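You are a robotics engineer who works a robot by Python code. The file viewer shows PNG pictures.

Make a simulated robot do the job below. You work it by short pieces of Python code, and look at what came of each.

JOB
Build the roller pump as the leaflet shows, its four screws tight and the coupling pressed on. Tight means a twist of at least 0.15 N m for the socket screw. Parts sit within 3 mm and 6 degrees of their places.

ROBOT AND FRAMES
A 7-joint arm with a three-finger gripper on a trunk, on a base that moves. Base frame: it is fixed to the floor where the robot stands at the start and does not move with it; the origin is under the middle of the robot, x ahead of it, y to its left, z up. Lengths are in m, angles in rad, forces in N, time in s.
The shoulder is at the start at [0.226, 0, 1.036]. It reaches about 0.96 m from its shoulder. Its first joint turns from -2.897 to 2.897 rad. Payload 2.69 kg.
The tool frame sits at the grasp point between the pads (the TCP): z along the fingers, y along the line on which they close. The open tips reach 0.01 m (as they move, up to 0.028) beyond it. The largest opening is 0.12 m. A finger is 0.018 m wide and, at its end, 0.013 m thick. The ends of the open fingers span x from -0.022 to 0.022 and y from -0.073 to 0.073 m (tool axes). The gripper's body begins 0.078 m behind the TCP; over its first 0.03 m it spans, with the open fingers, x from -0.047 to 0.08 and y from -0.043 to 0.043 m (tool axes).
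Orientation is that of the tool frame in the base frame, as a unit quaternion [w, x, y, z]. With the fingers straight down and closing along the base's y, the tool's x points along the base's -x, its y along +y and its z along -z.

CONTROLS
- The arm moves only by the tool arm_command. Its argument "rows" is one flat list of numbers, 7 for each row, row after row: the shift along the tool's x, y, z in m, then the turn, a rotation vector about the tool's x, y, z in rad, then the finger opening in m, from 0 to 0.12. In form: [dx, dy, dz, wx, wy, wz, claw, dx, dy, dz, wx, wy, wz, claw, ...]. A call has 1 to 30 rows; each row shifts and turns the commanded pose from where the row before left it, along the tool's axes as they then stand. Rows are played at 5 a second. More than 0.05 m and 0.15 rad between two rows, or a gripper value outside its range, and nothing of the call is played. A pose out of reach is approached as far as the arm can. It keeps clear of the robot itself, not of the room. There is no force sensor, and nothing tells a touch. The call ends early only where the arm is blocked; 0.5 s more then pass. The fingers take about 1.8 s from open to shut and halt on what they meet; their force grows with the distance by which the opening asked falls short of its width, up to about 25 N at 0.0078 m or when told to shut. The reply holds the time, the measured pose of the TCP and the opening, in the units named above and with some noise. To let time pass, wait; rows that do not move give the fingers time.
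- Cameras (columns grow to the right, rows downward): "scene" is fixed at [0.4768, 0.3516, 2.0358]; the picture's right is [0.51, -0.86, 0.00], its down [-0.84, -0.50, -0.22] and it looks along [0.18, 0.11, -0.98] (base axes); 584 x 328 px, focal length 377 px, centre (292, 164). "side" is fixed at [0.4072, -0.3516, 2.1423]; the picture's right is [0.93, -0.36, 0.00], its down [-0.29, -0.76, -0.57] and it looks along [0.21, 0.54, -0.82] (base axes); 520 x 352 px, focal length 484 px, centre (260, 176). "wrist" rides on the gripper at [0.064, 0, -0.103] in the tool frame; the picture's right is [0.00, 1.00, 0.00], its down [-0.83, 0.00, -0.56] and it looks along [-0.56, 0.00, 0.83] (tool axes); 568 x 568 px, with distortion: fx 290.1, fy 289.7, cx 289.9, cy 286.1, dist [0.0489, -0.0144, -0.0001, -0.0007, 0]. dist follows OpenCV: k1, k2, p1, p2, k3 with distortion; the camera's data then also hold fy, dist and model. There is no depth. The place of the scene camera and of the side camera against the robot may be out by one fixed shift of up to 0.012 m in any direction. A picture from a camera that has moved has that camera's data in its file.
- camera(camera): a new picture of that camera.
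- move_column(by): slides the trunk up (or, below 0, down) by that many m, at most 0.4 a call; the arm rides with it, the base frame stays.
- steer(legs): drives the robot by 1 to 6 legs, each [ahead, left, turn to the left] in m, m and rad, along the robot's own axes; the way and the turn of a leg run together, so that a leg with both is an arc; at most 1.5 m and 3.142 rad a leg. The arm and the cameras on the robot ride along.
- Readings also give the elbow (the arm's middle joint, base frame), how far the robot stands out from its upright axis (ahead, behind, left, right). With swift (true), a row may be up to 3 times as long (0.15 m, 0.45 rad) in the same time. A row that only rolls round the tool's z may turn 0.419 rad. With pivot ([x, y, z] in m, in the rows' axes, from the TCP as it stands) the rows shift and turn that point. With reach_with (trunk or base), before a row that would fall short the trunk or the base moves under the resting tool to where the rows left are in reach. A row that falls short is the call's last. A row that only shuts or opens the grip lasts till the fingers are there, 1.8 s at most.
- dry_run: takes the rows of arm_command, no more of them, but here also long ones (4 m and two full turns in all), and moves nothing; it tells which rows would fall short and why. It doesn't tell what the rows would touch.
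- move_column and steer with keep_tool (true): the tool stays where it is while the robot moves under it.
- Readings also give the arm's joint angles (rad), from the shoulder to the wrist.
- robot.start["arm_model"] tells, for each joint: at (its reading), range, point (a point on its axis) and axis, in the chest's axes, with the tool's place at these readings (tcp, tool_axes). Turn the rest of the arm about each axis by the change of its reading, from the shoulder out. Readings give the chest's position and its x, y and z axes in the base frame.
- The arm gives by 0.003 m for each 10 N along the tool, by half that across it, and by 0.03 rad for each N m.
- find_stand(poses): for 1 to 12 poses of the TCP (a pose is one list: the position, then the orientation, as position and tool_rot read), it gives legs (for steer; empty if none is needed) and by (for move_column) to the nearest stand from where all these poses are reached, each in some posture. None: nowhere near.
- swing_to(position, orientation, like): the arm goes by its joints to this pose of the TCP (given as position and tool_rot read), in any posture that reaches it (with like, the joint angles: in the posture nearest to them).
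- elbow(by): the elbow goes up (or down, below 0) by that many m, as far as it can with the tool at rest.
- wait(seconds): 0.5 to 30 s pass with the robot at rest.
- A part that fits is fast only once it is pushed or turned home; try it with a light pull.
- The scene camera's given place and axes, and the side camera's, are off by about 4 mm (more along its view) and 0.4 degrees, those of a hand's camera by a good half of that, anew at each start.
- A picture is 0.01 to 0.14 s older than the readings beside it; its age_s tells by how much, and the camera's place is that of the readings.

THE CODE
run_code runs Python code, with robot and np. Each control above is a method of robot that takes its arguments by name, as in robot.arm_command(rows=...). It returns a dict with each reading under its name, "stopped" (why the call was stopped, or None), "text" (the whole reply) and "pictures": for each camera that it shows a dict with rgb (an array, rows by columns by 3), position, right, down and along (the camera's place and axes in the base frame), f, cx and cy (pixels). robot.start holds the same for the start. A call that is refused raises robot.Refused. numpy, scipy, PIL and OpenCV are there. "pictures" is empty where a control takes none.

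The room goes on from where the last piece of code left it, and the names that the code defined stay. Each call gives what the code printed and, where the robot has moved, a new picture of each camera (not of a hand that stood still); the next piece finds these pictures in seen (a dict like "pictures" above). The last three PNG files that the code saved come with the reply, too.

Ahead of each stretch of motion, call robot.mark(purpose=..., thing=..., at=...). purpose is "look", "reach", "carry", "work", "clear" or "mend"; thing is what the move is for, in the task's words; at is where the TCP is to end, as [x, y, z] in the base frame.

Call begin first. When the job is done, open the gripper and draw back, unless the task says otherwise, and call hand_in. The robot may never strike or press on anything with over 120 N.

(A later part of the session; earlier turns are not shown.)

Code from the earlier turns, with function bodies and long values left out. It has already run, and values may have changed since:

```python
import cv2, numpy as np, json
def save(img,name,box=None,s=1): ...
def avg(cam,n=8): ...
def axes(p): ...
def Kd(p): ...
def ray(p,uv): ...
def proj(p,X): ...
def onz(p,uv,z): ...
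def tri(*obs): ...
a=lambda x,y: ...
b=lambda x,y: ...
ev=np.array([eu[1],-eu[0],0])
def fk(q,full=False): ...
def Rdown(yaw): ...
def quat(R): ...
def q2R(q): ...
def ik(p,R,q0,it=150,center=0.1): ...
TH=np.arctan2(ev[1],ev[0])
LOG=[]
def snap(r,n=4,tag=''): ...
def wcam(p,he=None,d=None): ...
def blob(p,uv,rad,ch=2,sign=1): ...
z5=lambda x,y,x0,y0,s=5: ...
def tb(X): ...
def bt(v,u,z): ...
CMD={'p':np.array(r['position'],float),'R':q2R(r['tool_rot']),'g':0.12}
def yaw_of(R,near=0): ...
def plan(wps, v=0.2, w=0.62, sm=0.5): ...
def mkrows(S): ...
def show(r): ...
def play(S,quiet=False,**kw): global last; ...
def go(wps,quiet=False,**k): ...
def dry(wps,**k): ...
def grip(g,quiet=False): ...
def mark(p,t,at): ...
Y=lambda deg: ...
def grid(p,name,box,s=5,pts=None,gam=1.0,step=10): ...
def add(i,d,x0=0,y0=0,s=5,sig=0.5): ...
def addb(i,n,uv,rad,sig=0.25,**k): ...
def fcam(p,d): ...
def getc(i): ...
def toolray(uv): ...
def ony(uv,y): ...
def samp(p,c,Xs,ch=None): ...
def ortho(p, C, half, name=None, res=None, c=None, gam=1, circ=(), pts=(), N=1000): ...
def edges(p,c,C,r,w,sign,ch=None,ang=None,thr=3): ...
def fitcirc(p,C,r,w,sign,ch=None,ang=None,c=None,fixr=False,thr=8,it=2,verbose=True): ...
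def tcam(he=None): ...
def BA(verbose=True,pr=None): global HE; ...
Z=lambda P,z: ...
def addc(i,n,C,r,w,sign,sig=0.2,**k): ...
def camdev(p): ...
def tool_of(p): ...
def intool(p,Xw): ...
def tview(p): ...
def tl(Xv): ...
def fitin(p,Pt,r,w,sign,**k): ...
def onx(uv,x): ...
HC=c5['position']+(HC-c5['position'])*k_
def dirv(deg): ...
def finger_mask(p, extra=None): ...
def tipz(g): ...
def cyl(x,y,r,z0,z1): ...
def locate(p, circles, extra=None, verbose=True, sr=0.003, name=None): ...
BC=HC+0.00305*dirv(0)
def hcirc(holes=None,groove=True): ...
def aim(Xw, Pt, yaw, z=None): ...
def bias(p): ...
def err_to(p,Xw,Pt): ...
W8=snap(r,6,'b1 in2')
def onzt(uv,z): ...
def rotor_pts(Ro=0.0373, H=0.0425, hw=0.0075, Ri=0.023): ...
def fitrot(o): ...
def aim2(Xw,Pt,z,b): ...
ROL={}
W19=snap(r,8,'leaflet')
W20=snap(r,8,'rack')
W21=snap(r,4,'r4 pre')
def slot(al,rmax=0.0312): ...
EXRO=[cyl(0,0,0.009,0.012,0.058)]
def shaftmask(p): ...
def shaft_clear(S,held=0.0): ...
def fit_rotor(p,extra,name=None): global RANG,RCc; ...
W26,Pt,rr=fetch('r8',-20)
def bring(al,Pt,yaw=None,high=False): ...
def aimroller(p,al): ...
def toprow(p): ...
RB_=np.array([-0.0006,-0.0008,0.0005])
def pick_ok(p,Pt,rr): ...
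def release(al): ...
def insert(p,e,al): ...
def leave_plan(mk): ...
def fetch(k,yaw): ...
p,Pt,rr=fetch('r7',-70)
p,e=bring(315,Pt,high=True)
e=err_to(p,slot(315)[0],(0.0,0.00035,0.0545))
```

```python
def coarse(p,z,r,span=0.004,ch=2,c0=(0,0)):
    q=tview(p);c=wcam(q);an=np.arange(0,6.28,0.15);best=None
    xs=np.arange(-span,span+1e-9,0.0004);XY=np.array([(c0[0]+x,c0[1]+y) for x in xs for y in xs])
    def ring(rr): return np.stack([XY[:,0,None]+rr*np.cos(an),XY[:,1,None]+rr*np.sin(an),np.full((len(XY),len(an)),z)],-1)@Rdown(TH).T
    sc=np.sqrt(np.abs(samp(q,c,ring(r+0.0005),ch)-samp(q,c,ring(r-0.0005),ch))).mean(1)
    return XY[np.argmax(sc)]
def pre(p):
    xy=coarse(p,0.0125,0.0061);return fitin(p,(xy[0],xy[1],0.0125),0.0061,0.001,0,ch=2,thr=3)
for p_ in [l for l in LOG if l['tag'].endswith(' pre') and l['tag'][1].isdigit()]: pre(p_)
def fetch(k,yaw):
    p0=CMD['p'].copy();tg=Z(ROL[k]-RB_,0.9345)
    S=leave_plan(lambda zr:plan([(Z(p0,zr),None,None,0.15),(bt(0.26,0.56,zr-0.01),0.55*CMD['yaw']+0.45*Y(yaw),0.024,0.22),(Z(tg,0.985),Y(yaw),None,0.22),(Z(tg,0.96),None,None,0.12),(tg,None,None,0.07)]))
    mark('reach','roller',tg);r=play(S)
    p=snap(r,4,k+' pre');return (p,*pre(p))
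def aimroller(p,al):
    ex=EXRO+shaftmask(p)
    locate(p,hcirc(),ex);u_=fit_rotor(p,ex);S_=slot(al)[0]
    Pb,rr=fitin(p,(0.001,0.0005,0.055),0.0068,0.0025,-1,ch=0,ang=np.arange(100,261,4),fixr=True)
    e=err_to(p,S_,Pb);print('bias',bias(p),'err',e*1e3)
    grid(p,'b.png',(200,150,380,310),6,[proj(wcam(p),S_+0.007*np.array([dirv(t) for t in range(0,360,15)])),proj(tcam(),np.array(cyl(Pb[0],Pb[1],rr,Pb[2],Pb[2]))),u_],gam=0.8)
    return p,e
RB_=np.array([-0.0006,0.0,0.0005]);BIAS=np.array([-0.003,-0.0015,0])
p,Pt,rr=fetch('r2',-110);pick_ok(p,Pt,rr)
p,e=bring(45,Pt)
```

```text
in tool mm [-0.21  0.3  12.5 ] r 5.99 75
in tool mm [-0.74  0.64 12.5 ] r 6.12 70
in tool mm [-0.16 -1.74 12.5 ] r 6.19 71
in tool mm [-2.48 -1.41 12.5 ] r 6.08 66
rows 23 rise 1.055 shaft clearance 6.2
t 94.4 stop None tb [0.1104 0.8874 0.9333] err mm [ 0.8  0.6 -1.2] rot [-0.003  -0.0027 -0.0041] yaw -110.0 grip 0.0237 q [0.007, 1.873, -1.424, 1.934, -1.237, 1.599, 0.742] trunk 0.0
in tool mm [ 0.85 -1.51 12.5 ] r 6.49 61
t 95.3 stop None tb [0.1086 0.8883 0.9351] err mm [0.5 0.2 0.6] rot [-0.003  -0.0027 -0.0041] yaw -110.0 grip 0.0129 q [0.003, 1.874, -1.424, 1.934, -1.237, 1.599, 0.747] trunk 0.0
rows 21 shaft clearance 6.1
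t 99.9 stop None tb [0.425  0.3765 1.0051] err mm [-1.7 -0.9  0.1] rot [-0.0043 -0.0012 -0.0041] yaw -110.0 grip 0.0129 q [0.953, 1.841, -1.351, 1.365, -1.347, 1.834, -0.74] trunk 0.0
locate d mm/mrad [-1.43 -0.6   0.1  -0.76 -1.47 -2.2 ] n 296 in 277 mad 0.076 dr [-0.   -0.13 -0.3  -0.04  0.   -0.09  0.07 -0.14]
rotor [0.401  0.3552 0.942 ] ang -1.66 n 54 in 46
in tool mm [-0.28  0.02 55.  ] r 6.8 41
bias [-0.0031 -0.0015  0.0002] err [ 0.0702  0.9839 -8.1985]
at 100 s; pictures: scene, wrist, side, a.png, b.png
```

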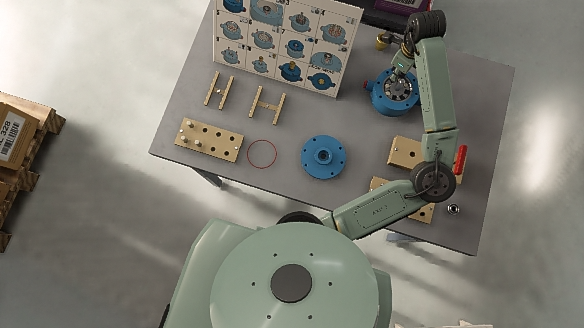

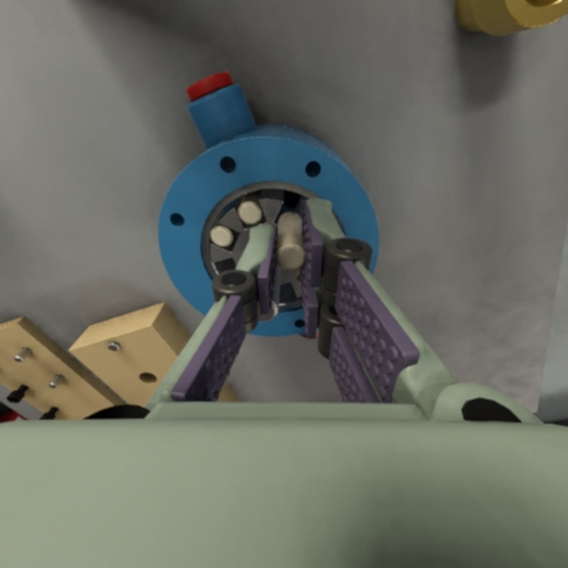

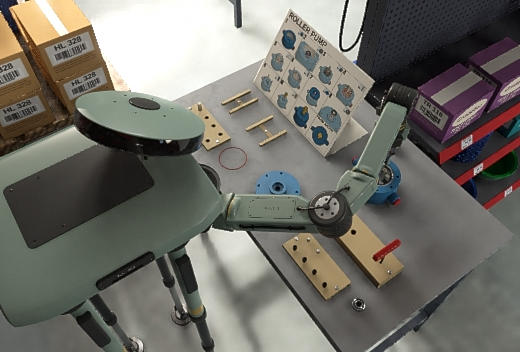

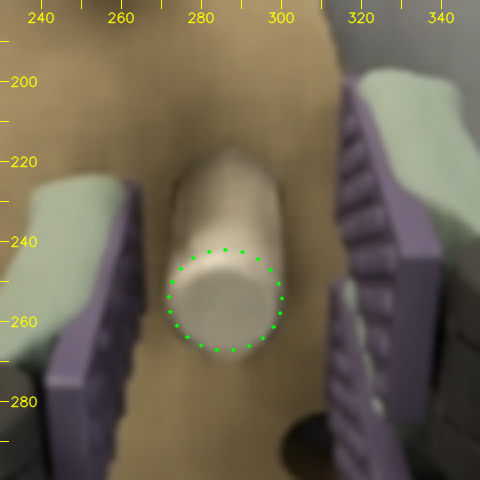

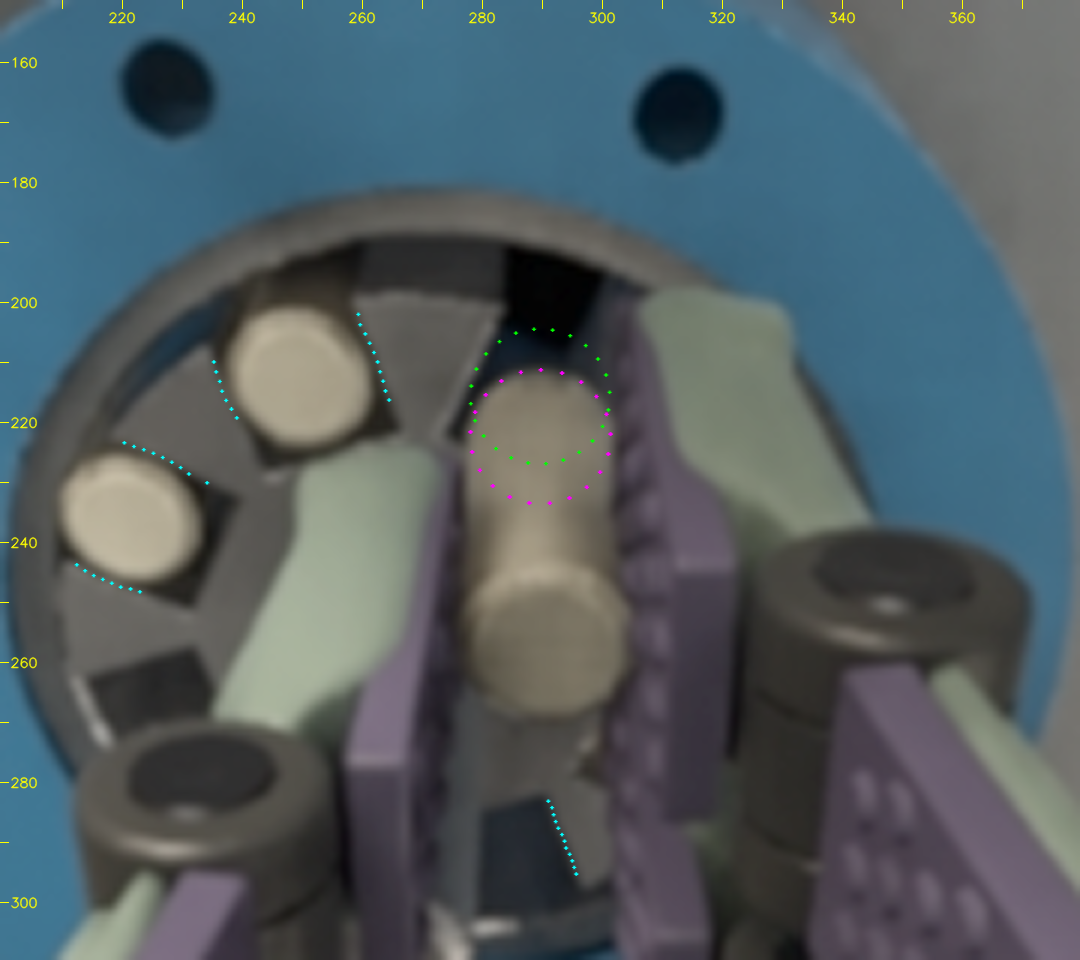

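```python
q=insert(p,e+0.0003*ev,45)
```

```text
t 101.5 stop None tb [0.4256 0.3772 0.9781] err mm [-1.6 -1.1  0.9] rot [-0.0028  0.0002 -0.0041] yaw -110.0 grip 0.0129 q [0.965, 1.805, -1.375, 1.405, -1.37, 1.796, -0.724] trunk 0.0
in tool mm [-1.12  0.84 15.5 ] r 6.6 64
in tool mm [-1.38  1.07 15.5 ] r 6.6 47
shift in hand mm [ 0.2616 -0.2287  0.    ]
t 102.0 stop None tb [0.4257 0.3767 0.9782] err mm [-1.4 -1.6  1. ] rot [-0.0028  0.0002 -0.0041] yaw -110.0 grip 0.0209 q [0.965, 1.805, -1.375, 1.403, -1.37, 1.798, -0.726] trunk 0.0
locate d mm/mrad [-1.44 -0.7  -0.43 -0.6  -2.52 -3.06] n 296 in 273 mad 0.062 dr [ 0.   -0.05 -0.23 -0.02  0.   -0.03  0.02 -0.12]
rotor [0.4014 0.3551 0.942 ] ang -1.91 n 77 in 62
at 102 s; pictures: scene, wrist, side, c.png
```

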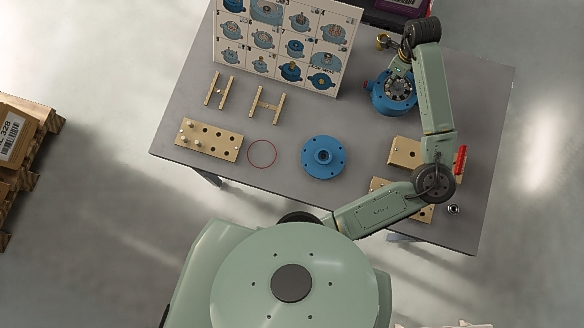

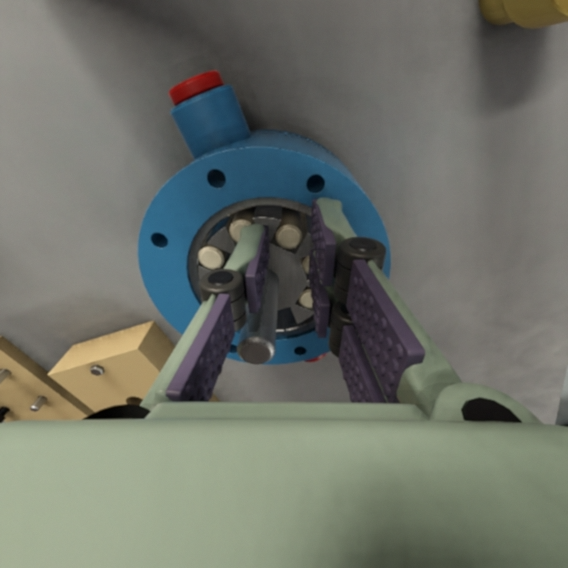

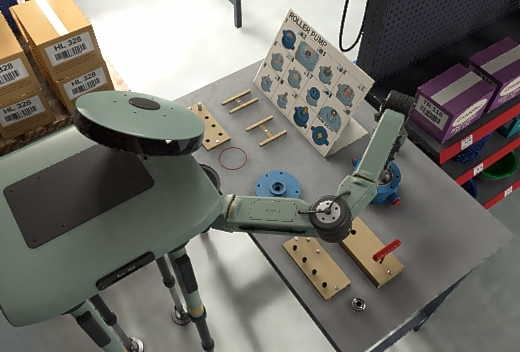

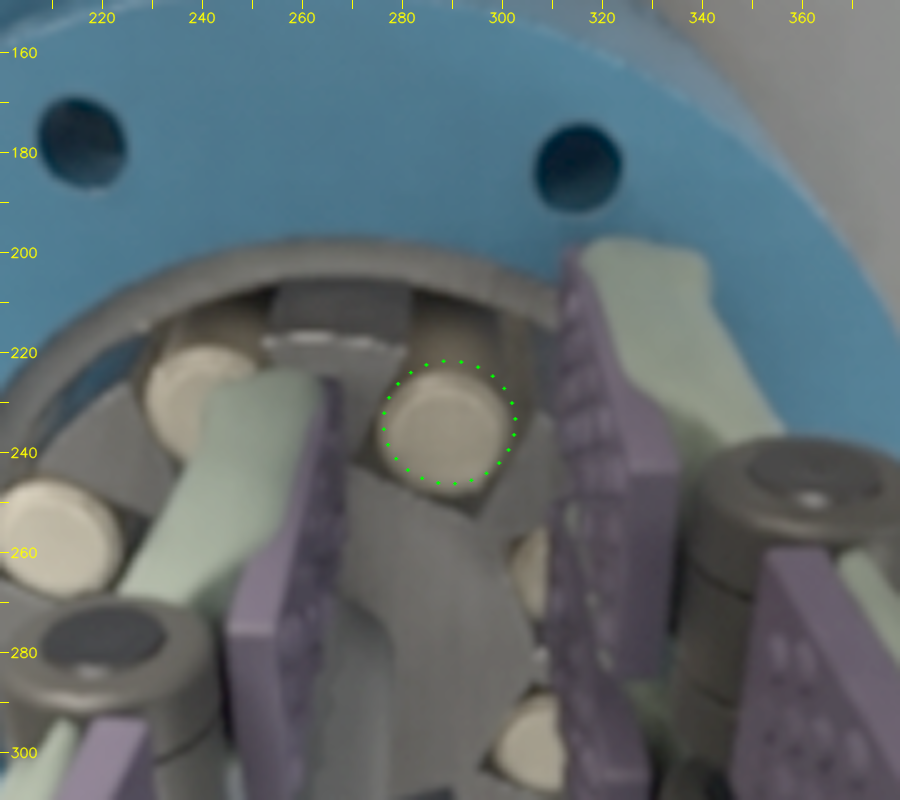

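```python
RCc=bt(0.4017,0.3554,0.942);RANG=-1.6
RB_=np.array([-0.0002,0.0005,0.0005]);BIAS=np.array([-0.003,-0.0018,0])
p,Pt,rr=fetch('r6',-115);pick_ok(p,Pt,rr)
p,e=bring(270,Pt,high=True)
```

```text
rows 23 rise 1.045 shaft clearance 7.8
t 106.9 stop None tb [0.0587 0.8835 0.9335] err mm [ 0.4 -2.5 -1. ] rot [ 0.0003  0.0028 -0.0021] yaw -115.0 grip 0.0237 q [-0.033, 1.902, -1.408, 2.026, -1.203, 1.564, 0.958] trunk 0.0
in tool mm [ 2.32 -1.06 12.5 ] r 6.58 77
t 107.7 stop None tb [0.0581 0.8888 0.9329] err mm [-0.5  0.1 -1.6] rot [ 0.0003  0.0028 -0.0021] yaw -115.0 grip 0.0125 q [-0.038, 1.902, -1.41, 2.019, -1.203, 1.564, 0.958] trunk 0.0
rows 24 shaft clearance 9.0
t 113.0 stop None tb [0.4033 0.3238 1.0034] err mm [ 0.2 -0.9 -1.6] rot [ 0.0003  0.0028 -0.0021] yaw -115.0 grip 0.0125 q [1.077, 1.855, -1.37, 1.4, -1.314, 1.81, -0.744] trunk 0.0
locate d mm/mrad [-2.99 -0.06  1.03 -1.75 -1.45 -1.13] n 384 in 383 mad 0.046 dr [-0.   -0.02 -0.    0.03 -0.11 -0.01 -0.03 -0.14]
rotor [0.4014 0.3556 0.942 ] ang -1.47 n 193 in 166
in tool mm [-0.29  0.26 55.  ] r 6.8 41
bias [-0.0028 -0.001  -0.0006] err [ 0.0452  0.4248 -7.4348]
at 113 s; pictures: scene, wrist, side, a.png, b.png
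```

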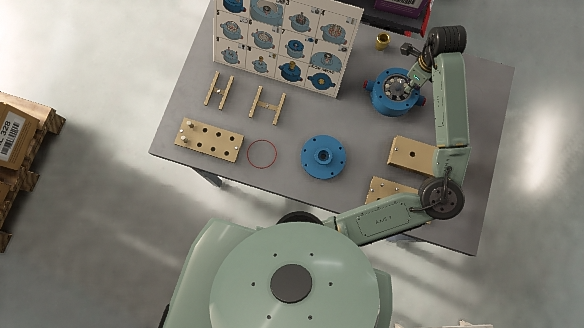

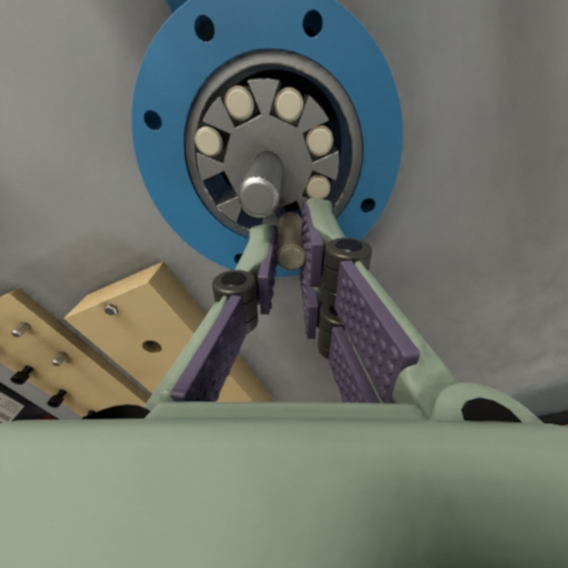

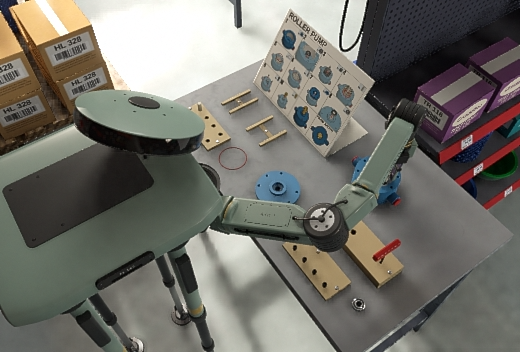

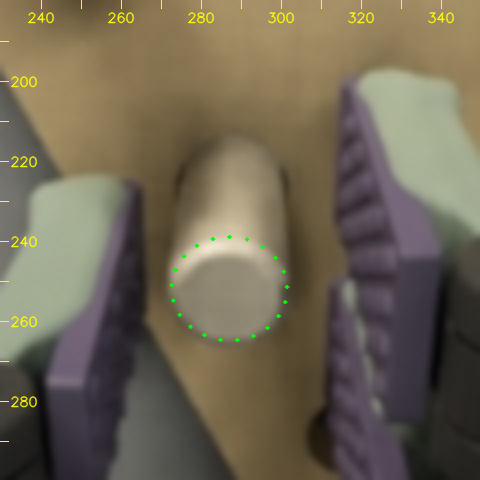

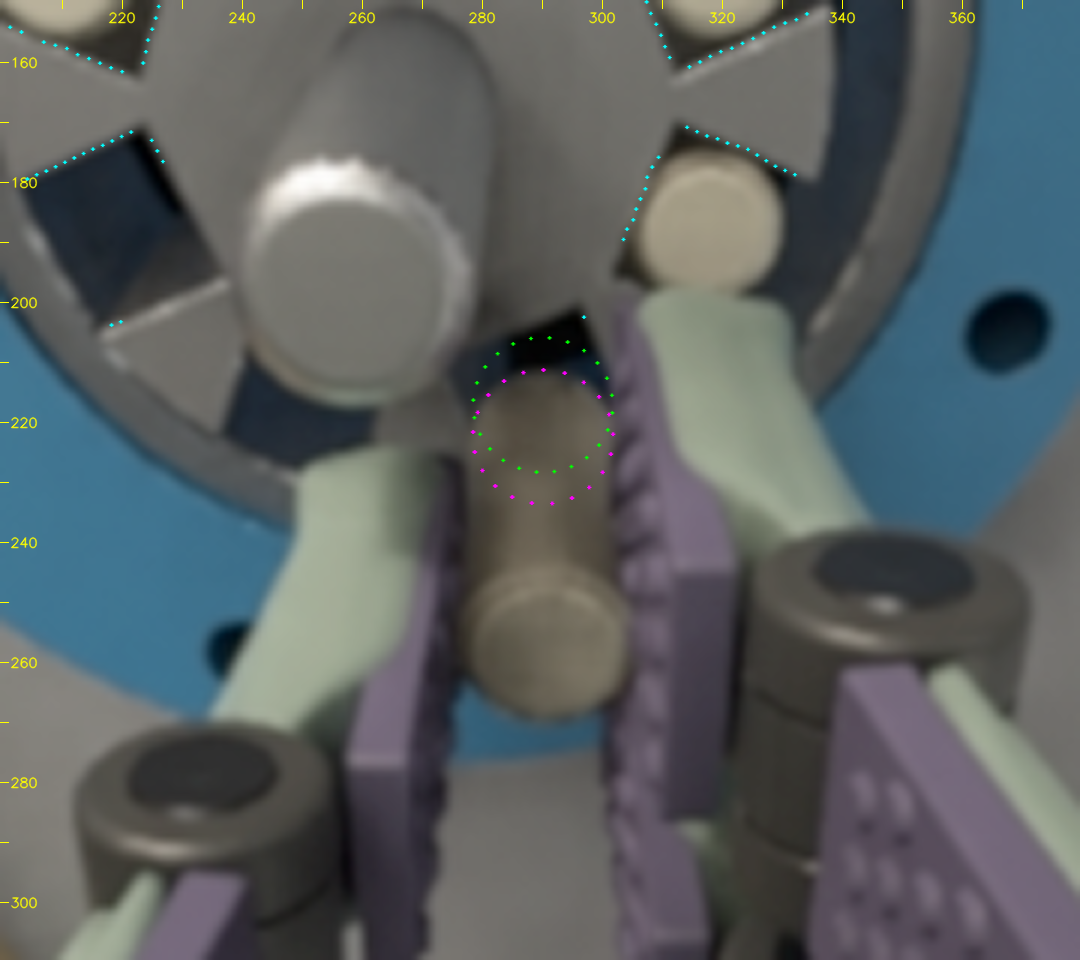

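```python
q=insert(p,e*np.array([0.5,0.5,1]),270)
```

```text
t 114.4 stop None tb [0.4021 0.3232 0.9768] err mm [-0.8 -2.1 -0.4] rot [ 0.0003  0.0028 -0.0021] yaw -115.0 grip 0.0125 q [1.091, 1.82, -1.396, 1.445, -1.339, 1.772, -0.728] trunk 0.0
in tool mm [-1.53  1.11 15.5 ] r 6.6 55
in tool mm [-1.49  1.12 15.5 ] r 6.6 62
shift in hand mm [-0.0456 -0.0093  0.    ]
t 115.0 stop None tb [0.402  0.323  0.9768] err mm [-0.9 -2.3 -0.4] rot [ 0.0003  0.0028 -0.0021] yaw -115.0 grip 0.0203 q [1.091, 1.82, -1.396, 1.443, -1.339, 1.772, -0.728] trunk 0.0
locate d mm/mrad [-2.36  0.73  0.4   0.17 -2.06 -2.24] n 340 in 338 mad 0.039 dr [ 0.    0.01  0.    0.09 -0.1   0.05 -0.01 -0.18]
rotor [0.4014 0.3555 0.942 ] ang -1.59 n 201 in 180
at 115 s; pictures: scene, wrist, side, c.png
```

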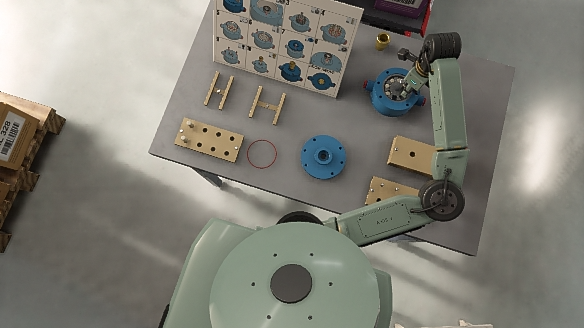

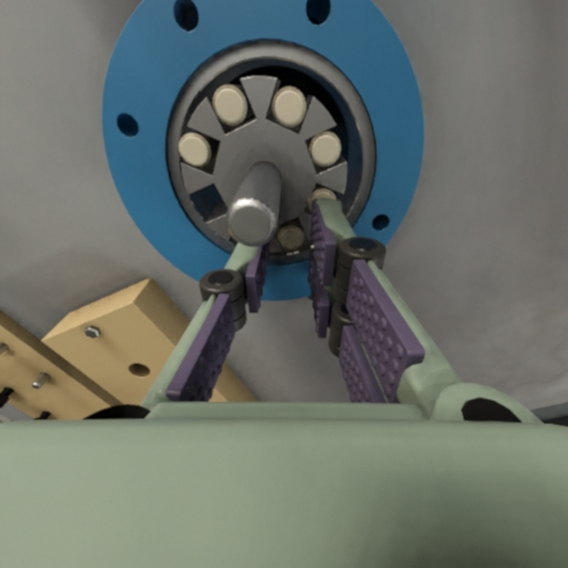

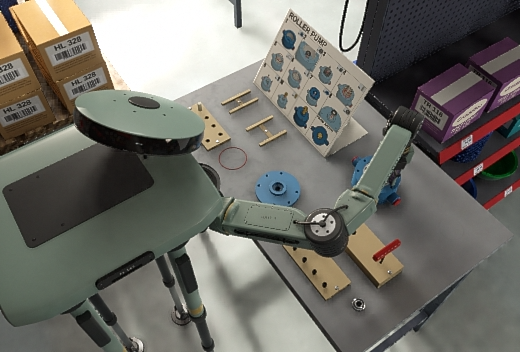

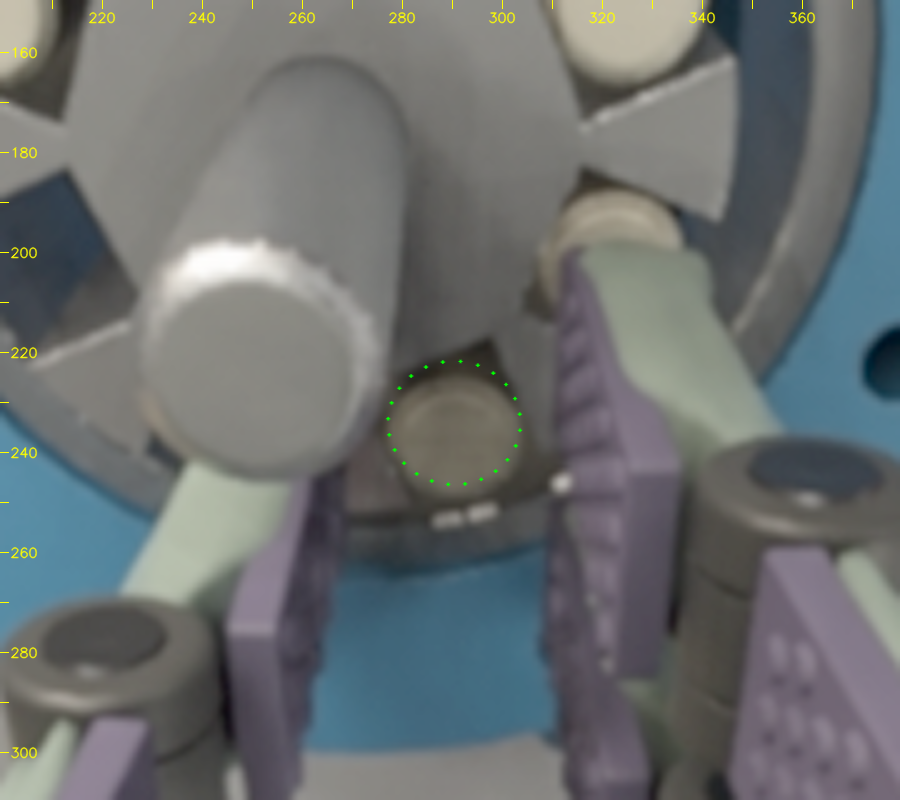

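```python
RB_=np.array([-0.0002,0.0,0.0]);BIAS=np.array([-0.0028,-0.0014,0])
p,Pt,rr=fetch('r1',-135);pick_ok(p,Pt,rr)
p,e=bring(225,Pt,yaw=-160,high=True)
```

```text
rows 24 rise 1.055 shaft clearance 8.8
t 120.1 stop None tb [0.1098 0.9317 0.9346] err mm [ 0.6 -0.1  0.1] rot [-0.001   0.0017 -0.0009] yaw -135.0 grip 0.0231 q [-0.11, 1.899, -1.484, 1.796, -1.229, 1.578, 1.147] trunk 0.0
in tool mm [ 1.22 -1.96 12.5 ] r 6.44 80
t 121.0 stop None tb [0.1086 0.934  0.934 ] err mm [ 0.3 -0.2 -0.5] rot [-0.001   0.0017 -0.0009] yaw -135.0 grip 0.0131 q [-0.119, 1.899, -1.487, 1.789, -1.229, 1.578, 1.147] trunk 0.0
rows 24 shaft clearance 11.8
t 126.3 stop None tb [0.3794 0.3338 1.0041] err mm [-1.3 -2.1 -0.9] rot [-0.0011  0.0038 -0.0039] yaw -160.0 grip 0.0131 q [1.129, 1.864, -1.354, 1.503, -1.283, 1.801, 0.101] trunk 0.0
locate d mm/mrad [-0.58  0.18  0.59  0.36  0.6  -2.68] n 416 in 406 mad 0.047 dr [-0.   -0.12 -0.05 -0.01 -0.02  0.02 -0.   -0.16]
rotor [0.4013 0.3557 0.942 ] ang -1.6 n 200 in 176
in tool mm [-0.96  0.28 55.  ] r 6.8 41
bias [-0.0019 -0.0019 -0.0003] err [ 0.8333  1.4639 -7.6949]
at 126 s; pictures: scene, wrist, side, a.png, b.png
```

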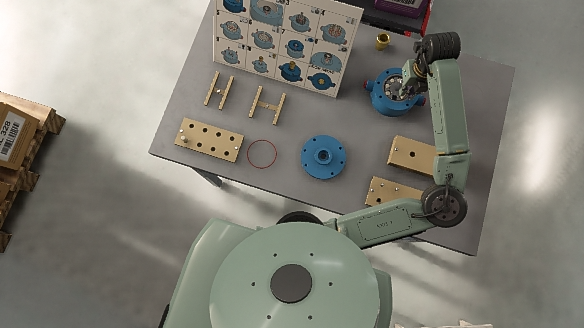

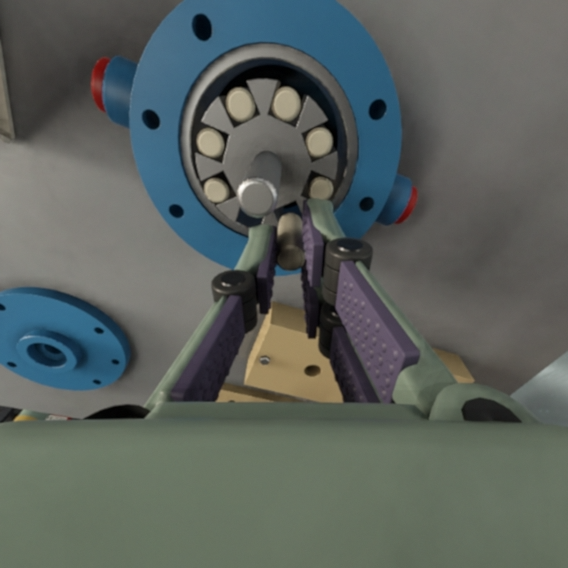

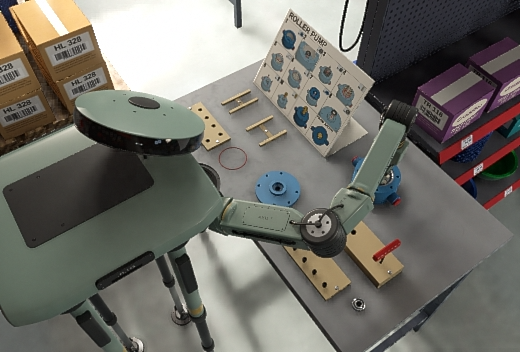

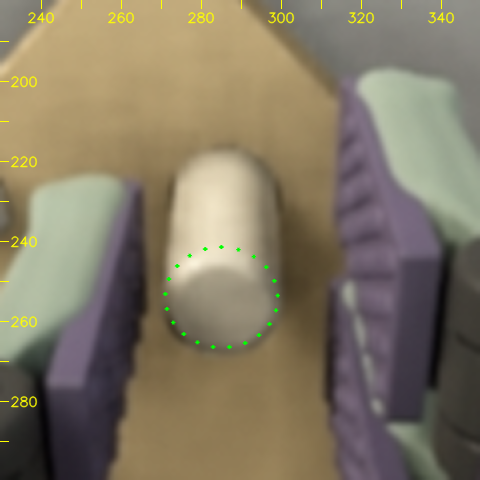

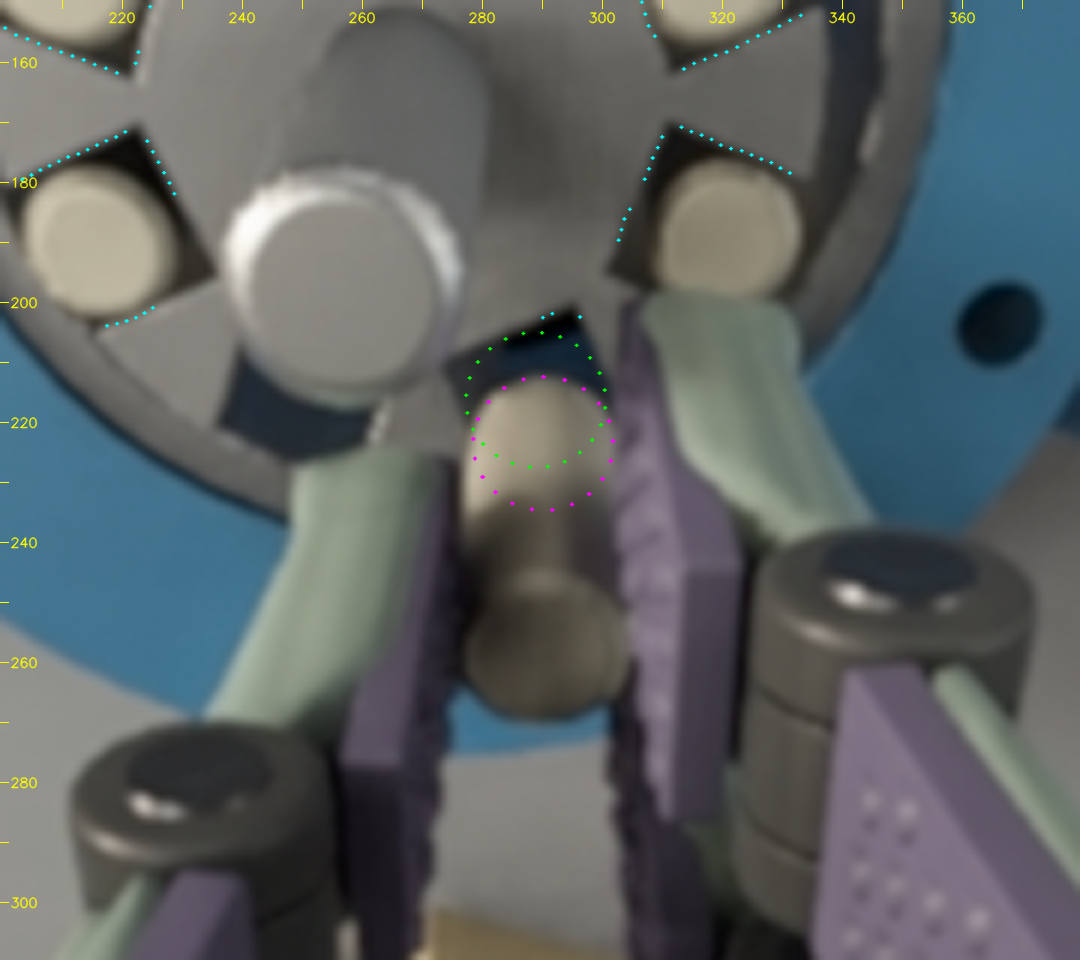

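```python
def rollers(p,als,z=0.9405):
    m=finger_mask(p,EXRO+shaftmask(p));c=wcam(p)
    for al in als:
        C0=Z(slot(al)[0],z)
        try:
            C_,r_,E_=fitcirc(p,C0,0.0068,0.002,-1,ch=0,verbose=False,fixr=False)
            d=C_-RCc;print(al,'R',round(float(d@dirv(al+RANG))*1e3,2),'t',round(float(d@dirv(al+RANG+90))*1e3,2),'r',round(r_*1e3,2),len(E_))
        except Exception as ex_: print(al,ex_)
rollers(p,[0,45,90,135,270,315])
ortho(p,Z(HC,0.9405),0.048,'a.png',gam=0.8,circ=[(slot(al)[0],0.007) for al in range(0,360,45)],N=800)
q=insert(p,e,225)
```

```text
0 R 30.41 t 0.01 r 6.69 73
45 R 30.3 t -0.22 r 7.04 71
90 R 31.2 t 0.63 r 7.08 75
135 R 32.49 t 0.48 r 7.04 73
270 R 32.7 t 0.41 r 6.39 57
315 R 30.64 t -0.3 r 6.74 71
t 127.8 stop None tb [0.3814 0.3353 0.9762] err mm [-0.6 -1.7 -1. ] rot [-0.0011  0.0038 -0.0039] yaw -160.0 grip 0.0131 q [1.136, 1.829, -1.384, 1.541, -1.311, 1.761, 0.115] trunk 0.0
in tool mm [-2.32  0.8  15.5 ] r 6.6 39
in tool mm [-2.36  0.98 15.5 ] r 6.6 58
shift in hand mm [ 0.0384 -0.1782  0.    ]
t 128.4 stop None tb [0.3814 0.3353 0.9763] err mm [-0.6 -1.7 -0.9] rot [-0.0006  0.0019 -0.0039] yaw -160.0 grip 0.0215 q [1.136, 1.829, -1.384, 1.541, -1.311, 1.761, 0.117] trunk 0.0
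locate d mm/mrad [-1.38  0.05  0.7   0.45  2.97 -2.82] n 388 in 381 mad 0.045 dr [ 0.   -0.1  -0.01  0.03  0.01  0.05 -0.01 -0.2 ]
rotor [0.4013 0.3557 0.942 ] ang -1.61 n 194 in 180
at 128 s; pictures: scene, wrist, side, a.png, c.png
```

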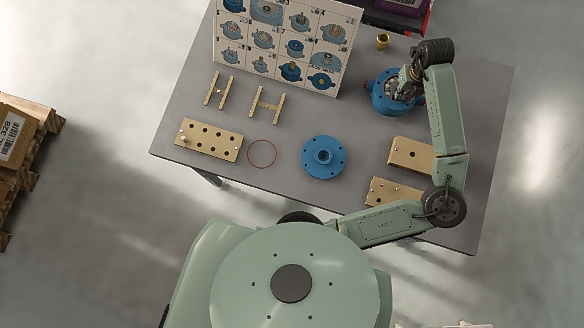

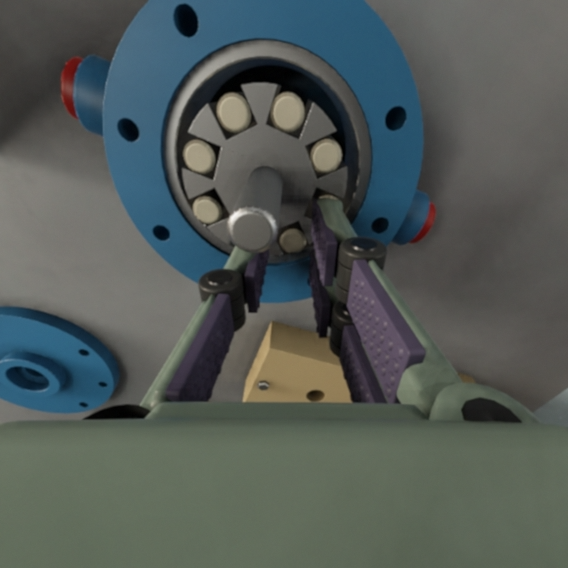

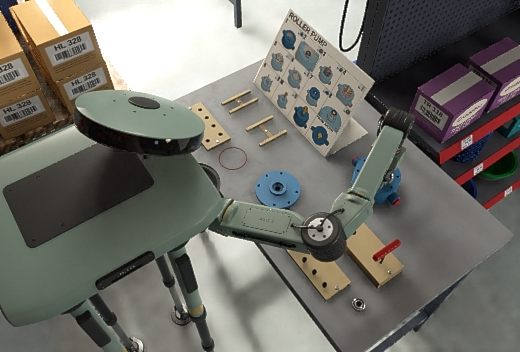

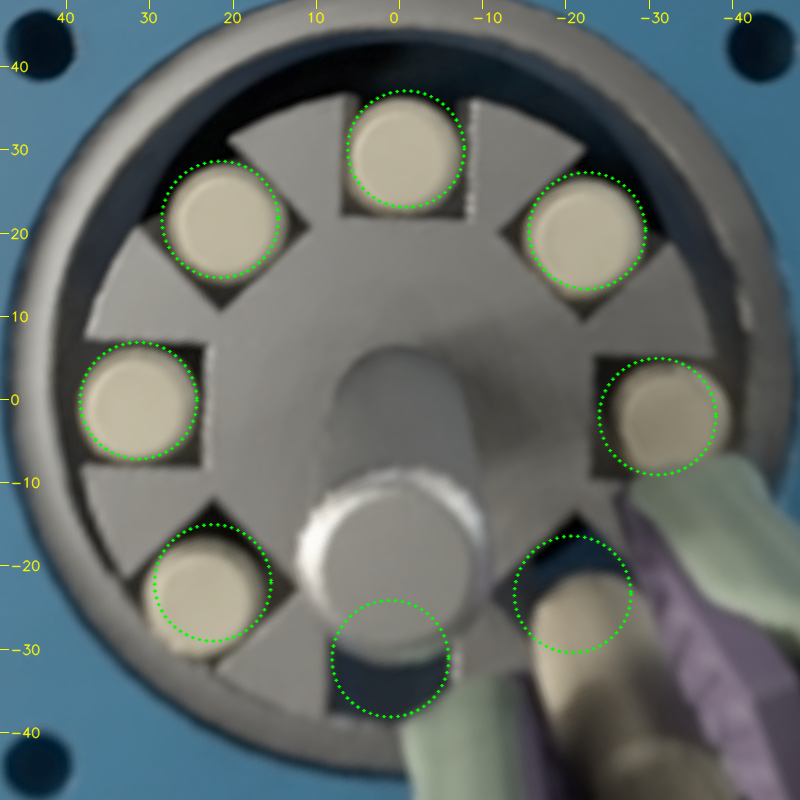

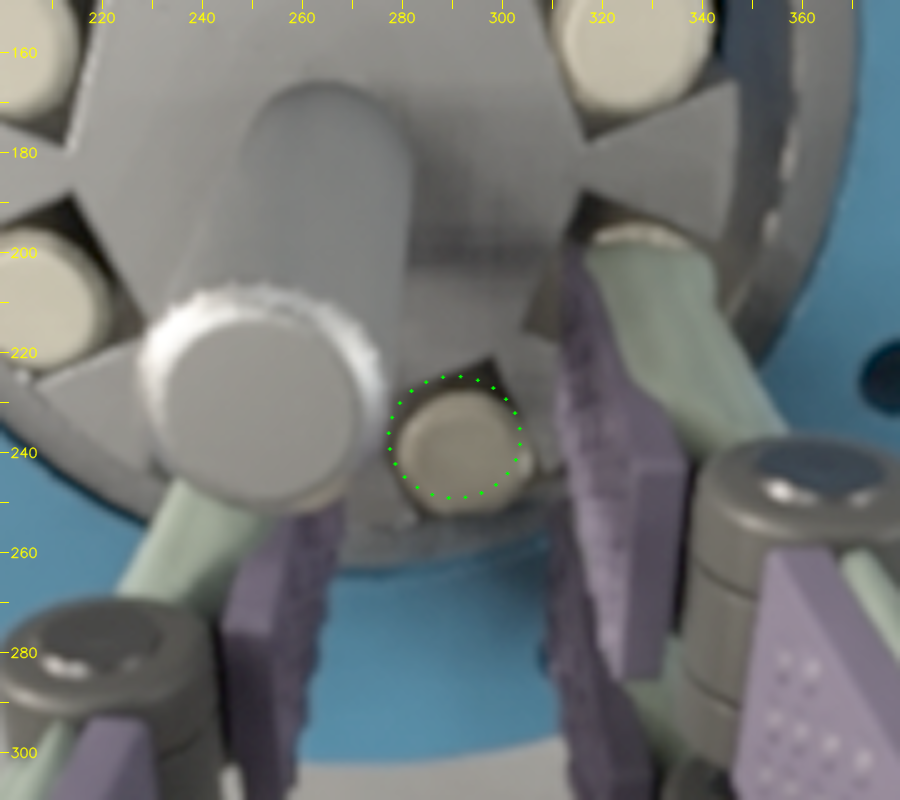

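```python
def slot(al,rmax=0.0310):
    d=dirv(al+RANG);o=RCc-BC;o[2]=0
    bq=o@d;wall=-bq+np.sqrt(bq*bq-(o@o-(0.0416-0.007)**2))
    return RCc+min(rmax,(0.030+wall)/2)*d,wall
print(slot(180)[1])
RB_=np.array([0.0003,-0.0012,0.0]);BIAS=np.array([-0.0022,-0.0017,0])
p,Pt,rr=fetch('r5',-170);pick_ok(p,Pt,rr)
p,e=bring(180,Pt,yaw=-205,high=True)
```

```text
0.03047128489379017
rows 24 rise 1.055 shaft clearance 7.0
t 133.6 stop None tb [0.0596 0.933  0.9351] err mm [0.7 0.3 0.6] rot [-0.0016 -0.0024 -0.0026] yaw -170.0 grip 0.0228 q [-0.169, 1.883, -1.449, 1.871, -1.237, 1.593, 1.897] trunk 0.0
in tool mm [-0.42  0.81 12.5 ] r 6.41 61
t 134.4 stop None tb [0.0596 0.933  0.9352] err mm [0.7 0.3 0.7] rot [-0.0016 -0.0024 -0.0026] yaw -170.0 grip 0.0132 q [-0.169, 1.883, -1.447, 1.871, -1.237, 1.593, 1.897] trunk 0.0
rows 24 shaft clearance 11.6
t 139.5 stop None tb [0.3717 0.3574 1.0042] err mm [-1.1 -1.5 -0.8] rot [-0.0042 -0.0016 -0.0007] yaw -205.0 grip 0.0132 q [1.122, 1.845, -1.312, 1.571, -1.293, 1.82, 0.962] trunk 0.0
locate d mm/mrad [-1.69 -0.81  0.17 -0.22  0.18 -1.73] n 411 in 398 mad 0.06 dr [-0.09 -0.    0.01 -0.09  0.   -0.05  0.01 -0.2 ]
rotor [0.4014 0.3558 0.942 ] ang -1.52 n 208 in 181
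in tool mm [-1.35  0.75 55.  ] r 6.8 41
bias [-0.0028 -0.0024 -0.0006] err [ 2.6766  0.7661 -7.3715]
at 140 s; pictures: scene, wrist, side, a.png, b.png
```

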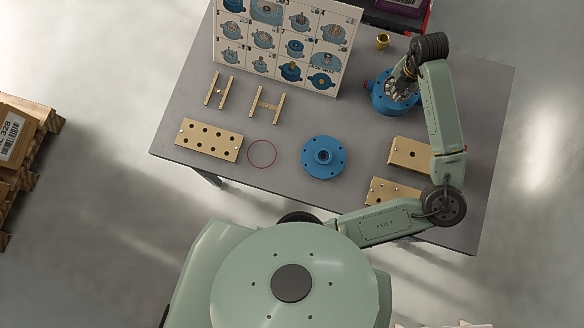

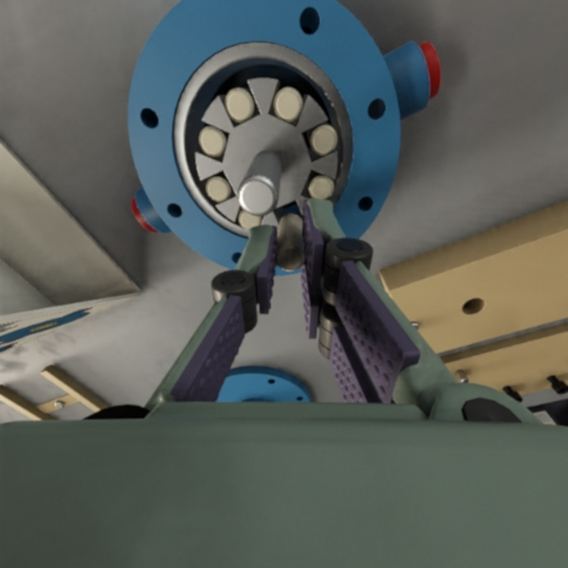

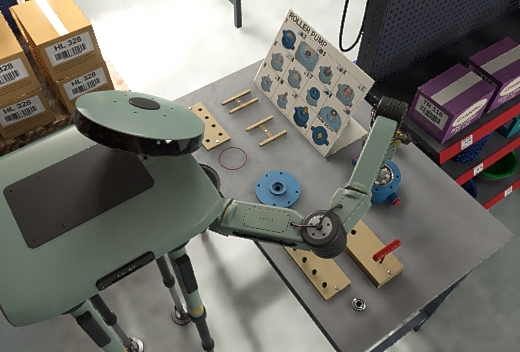

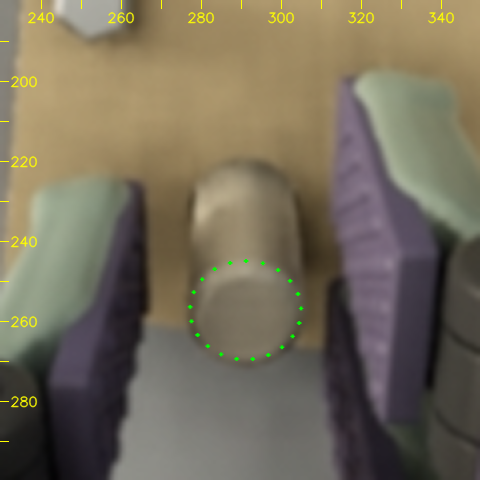

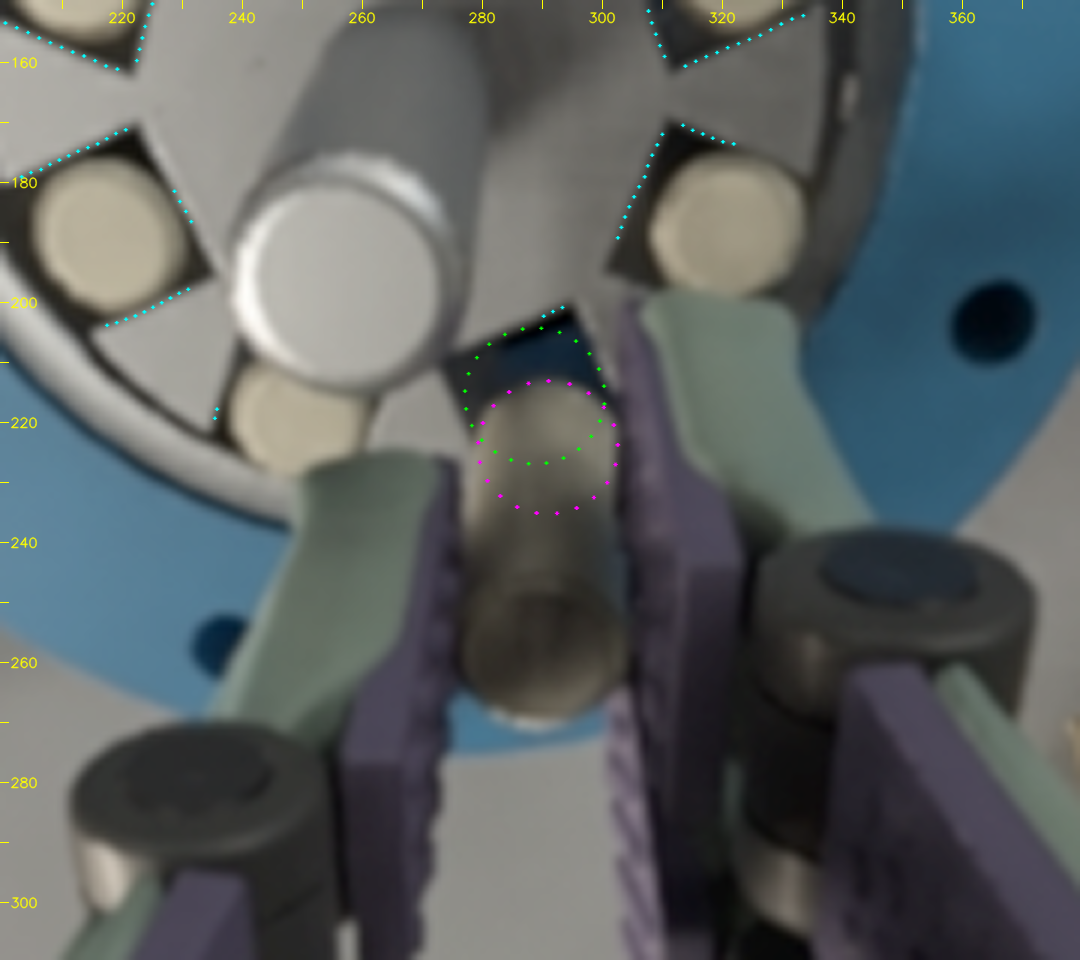

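```python
Wq=p
q=insert(p,e-0.0004*ev,180)
```

```text
t 141.2 stop None tb [0.3746 0.3573 0.977 ] err mm [-0.5 -1.6 -0.2] rot [-0.0018  0.0022 -0.0029] yaw -205.0 grip 0.0132 q [1.126, 1.808, -1.347, 1.595, -1.321, 1.784, 0.969] trunk 0.0
in tool mm [-3.15  0.39 15.5 ] r 6.6 39
in tool mm [-3.02  0.57 15.5 ] r 6.6 48
shift in hand mm [-0.1347 -0.1764  0.    ]
t 142.2 stop None tb [0.3747 0.3576 0.977 ] err mm [-0.5 -1.3 -0.2] rot [-0.0018  0.0022 -0.0027] yaw -205.0 grip 0.0212 q [1.126, 1.808, -1.347, 1.595, -1.321, 1.784, 0.969] trunk 0.0
locate d mm/mrad [-1.65 -0.49  0.14 -1.3   0.02 -1.  ] n 381 in 370 mad 0.049 dr [-0.11 -0.    0.04 -0.05  0.06 -0.01 -0.   -0.23]
rotor [0.4014 0.3561 0.942 ] ang -1.75 n 194 in 179
at 142 s; pictures: scene, wrist, side, c.png
```

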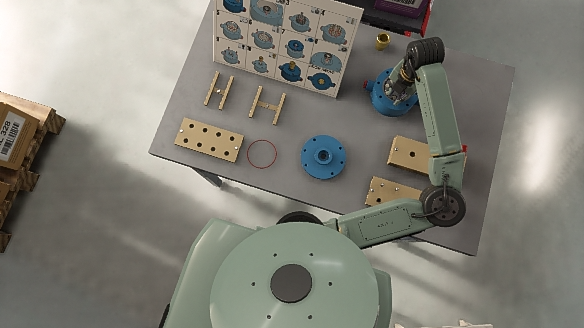

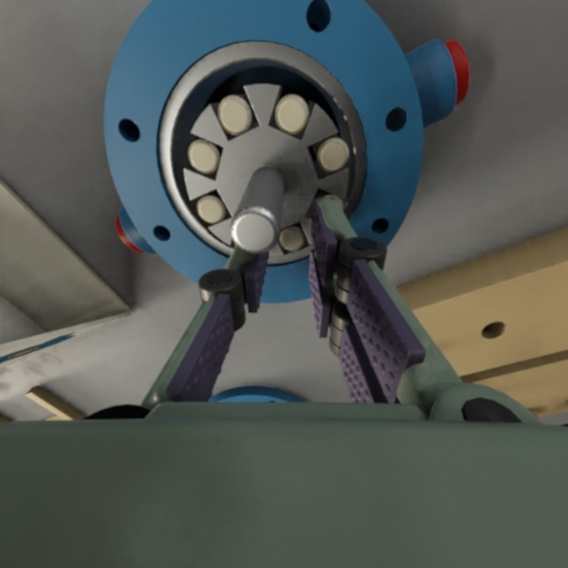

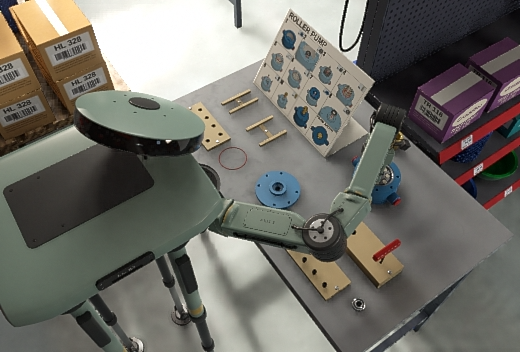

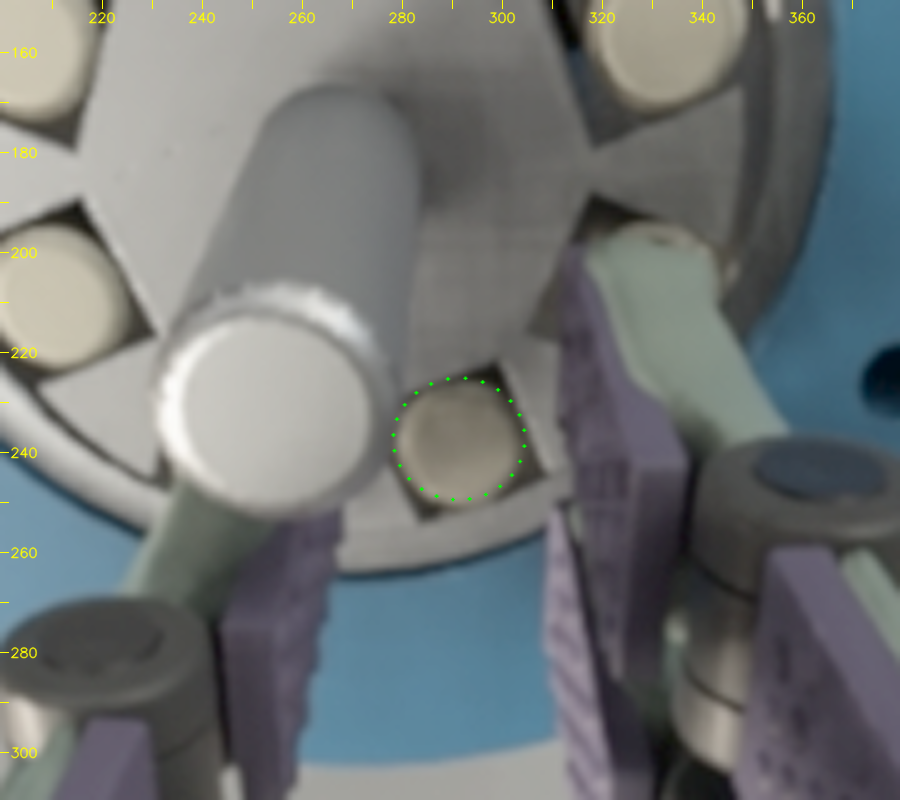

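```python
rollers(q,[0,45,90,180,270,315],0.9412)
RG=bt(0.0921,0.6925,0.8815)
for p_ in (W19,W20,W21,W26):
    print(p_['tag'])
    m=None
    try:
        fitcirc(p_,RG,0.0455,0.004,-1,ch=(1,-1,0));fitcirc(p_,RG,0.0425,0.004,1,ch=(1,-1,0))
    except Exception as ex_: print(ex_)
ortho(W26,RG,0.06,'a.png',N=800)
grid(W8,'b.png',(160,140,440,385),5,gam=0.7)
grid(q,'c.png',(140,20,390,280),5,gam=0.8)
```

```text
0 R 30.41 t 0.11 r 6.69 77
45 R 30.07 t -0.37 r 7.01 67
90 R 31.03 t 0.37 r 6.94 74
180 R 30.62 t -0.36 r 6.63 71
270 R 33.14 t -0.05 r 6.67 75
315 R 30.7 t -0.2 r 6.68 74
leaflet
circle [0.0939 0.6953 0.8815] r mm 45.94 n 51 in 51 mad 0.047
circle [0.0942 0.6954 0.8815] r mm 42.82 n 51 in 51 mad 0.079
rack
circle [0.0927 0.6951 0.8815] r mm 46.32 n 68 in 60 mad 0.136
circle [0.0926 0.6957 0.8815] r mm 42.98 n 69 in 60 mad 0.114
r4 pre
circle [0.0917 0.6958 0.8815] r mm 46.4 n 64 in 53 mad 0.135
circle [0.0917 0.6964 0.8815] r mm 43.19 n 64 in 53 mad 0.121
r8 pre
circle [0.093  0.6954 0.8815] r mm 46.38 n 58 in 49 mad 0.125
circle [0.0918 0.6953 0.8815] r mm 42.33 n 60 in 50 mad 0.128
at 142 s; pictures: a.png, b.png, c.png
```

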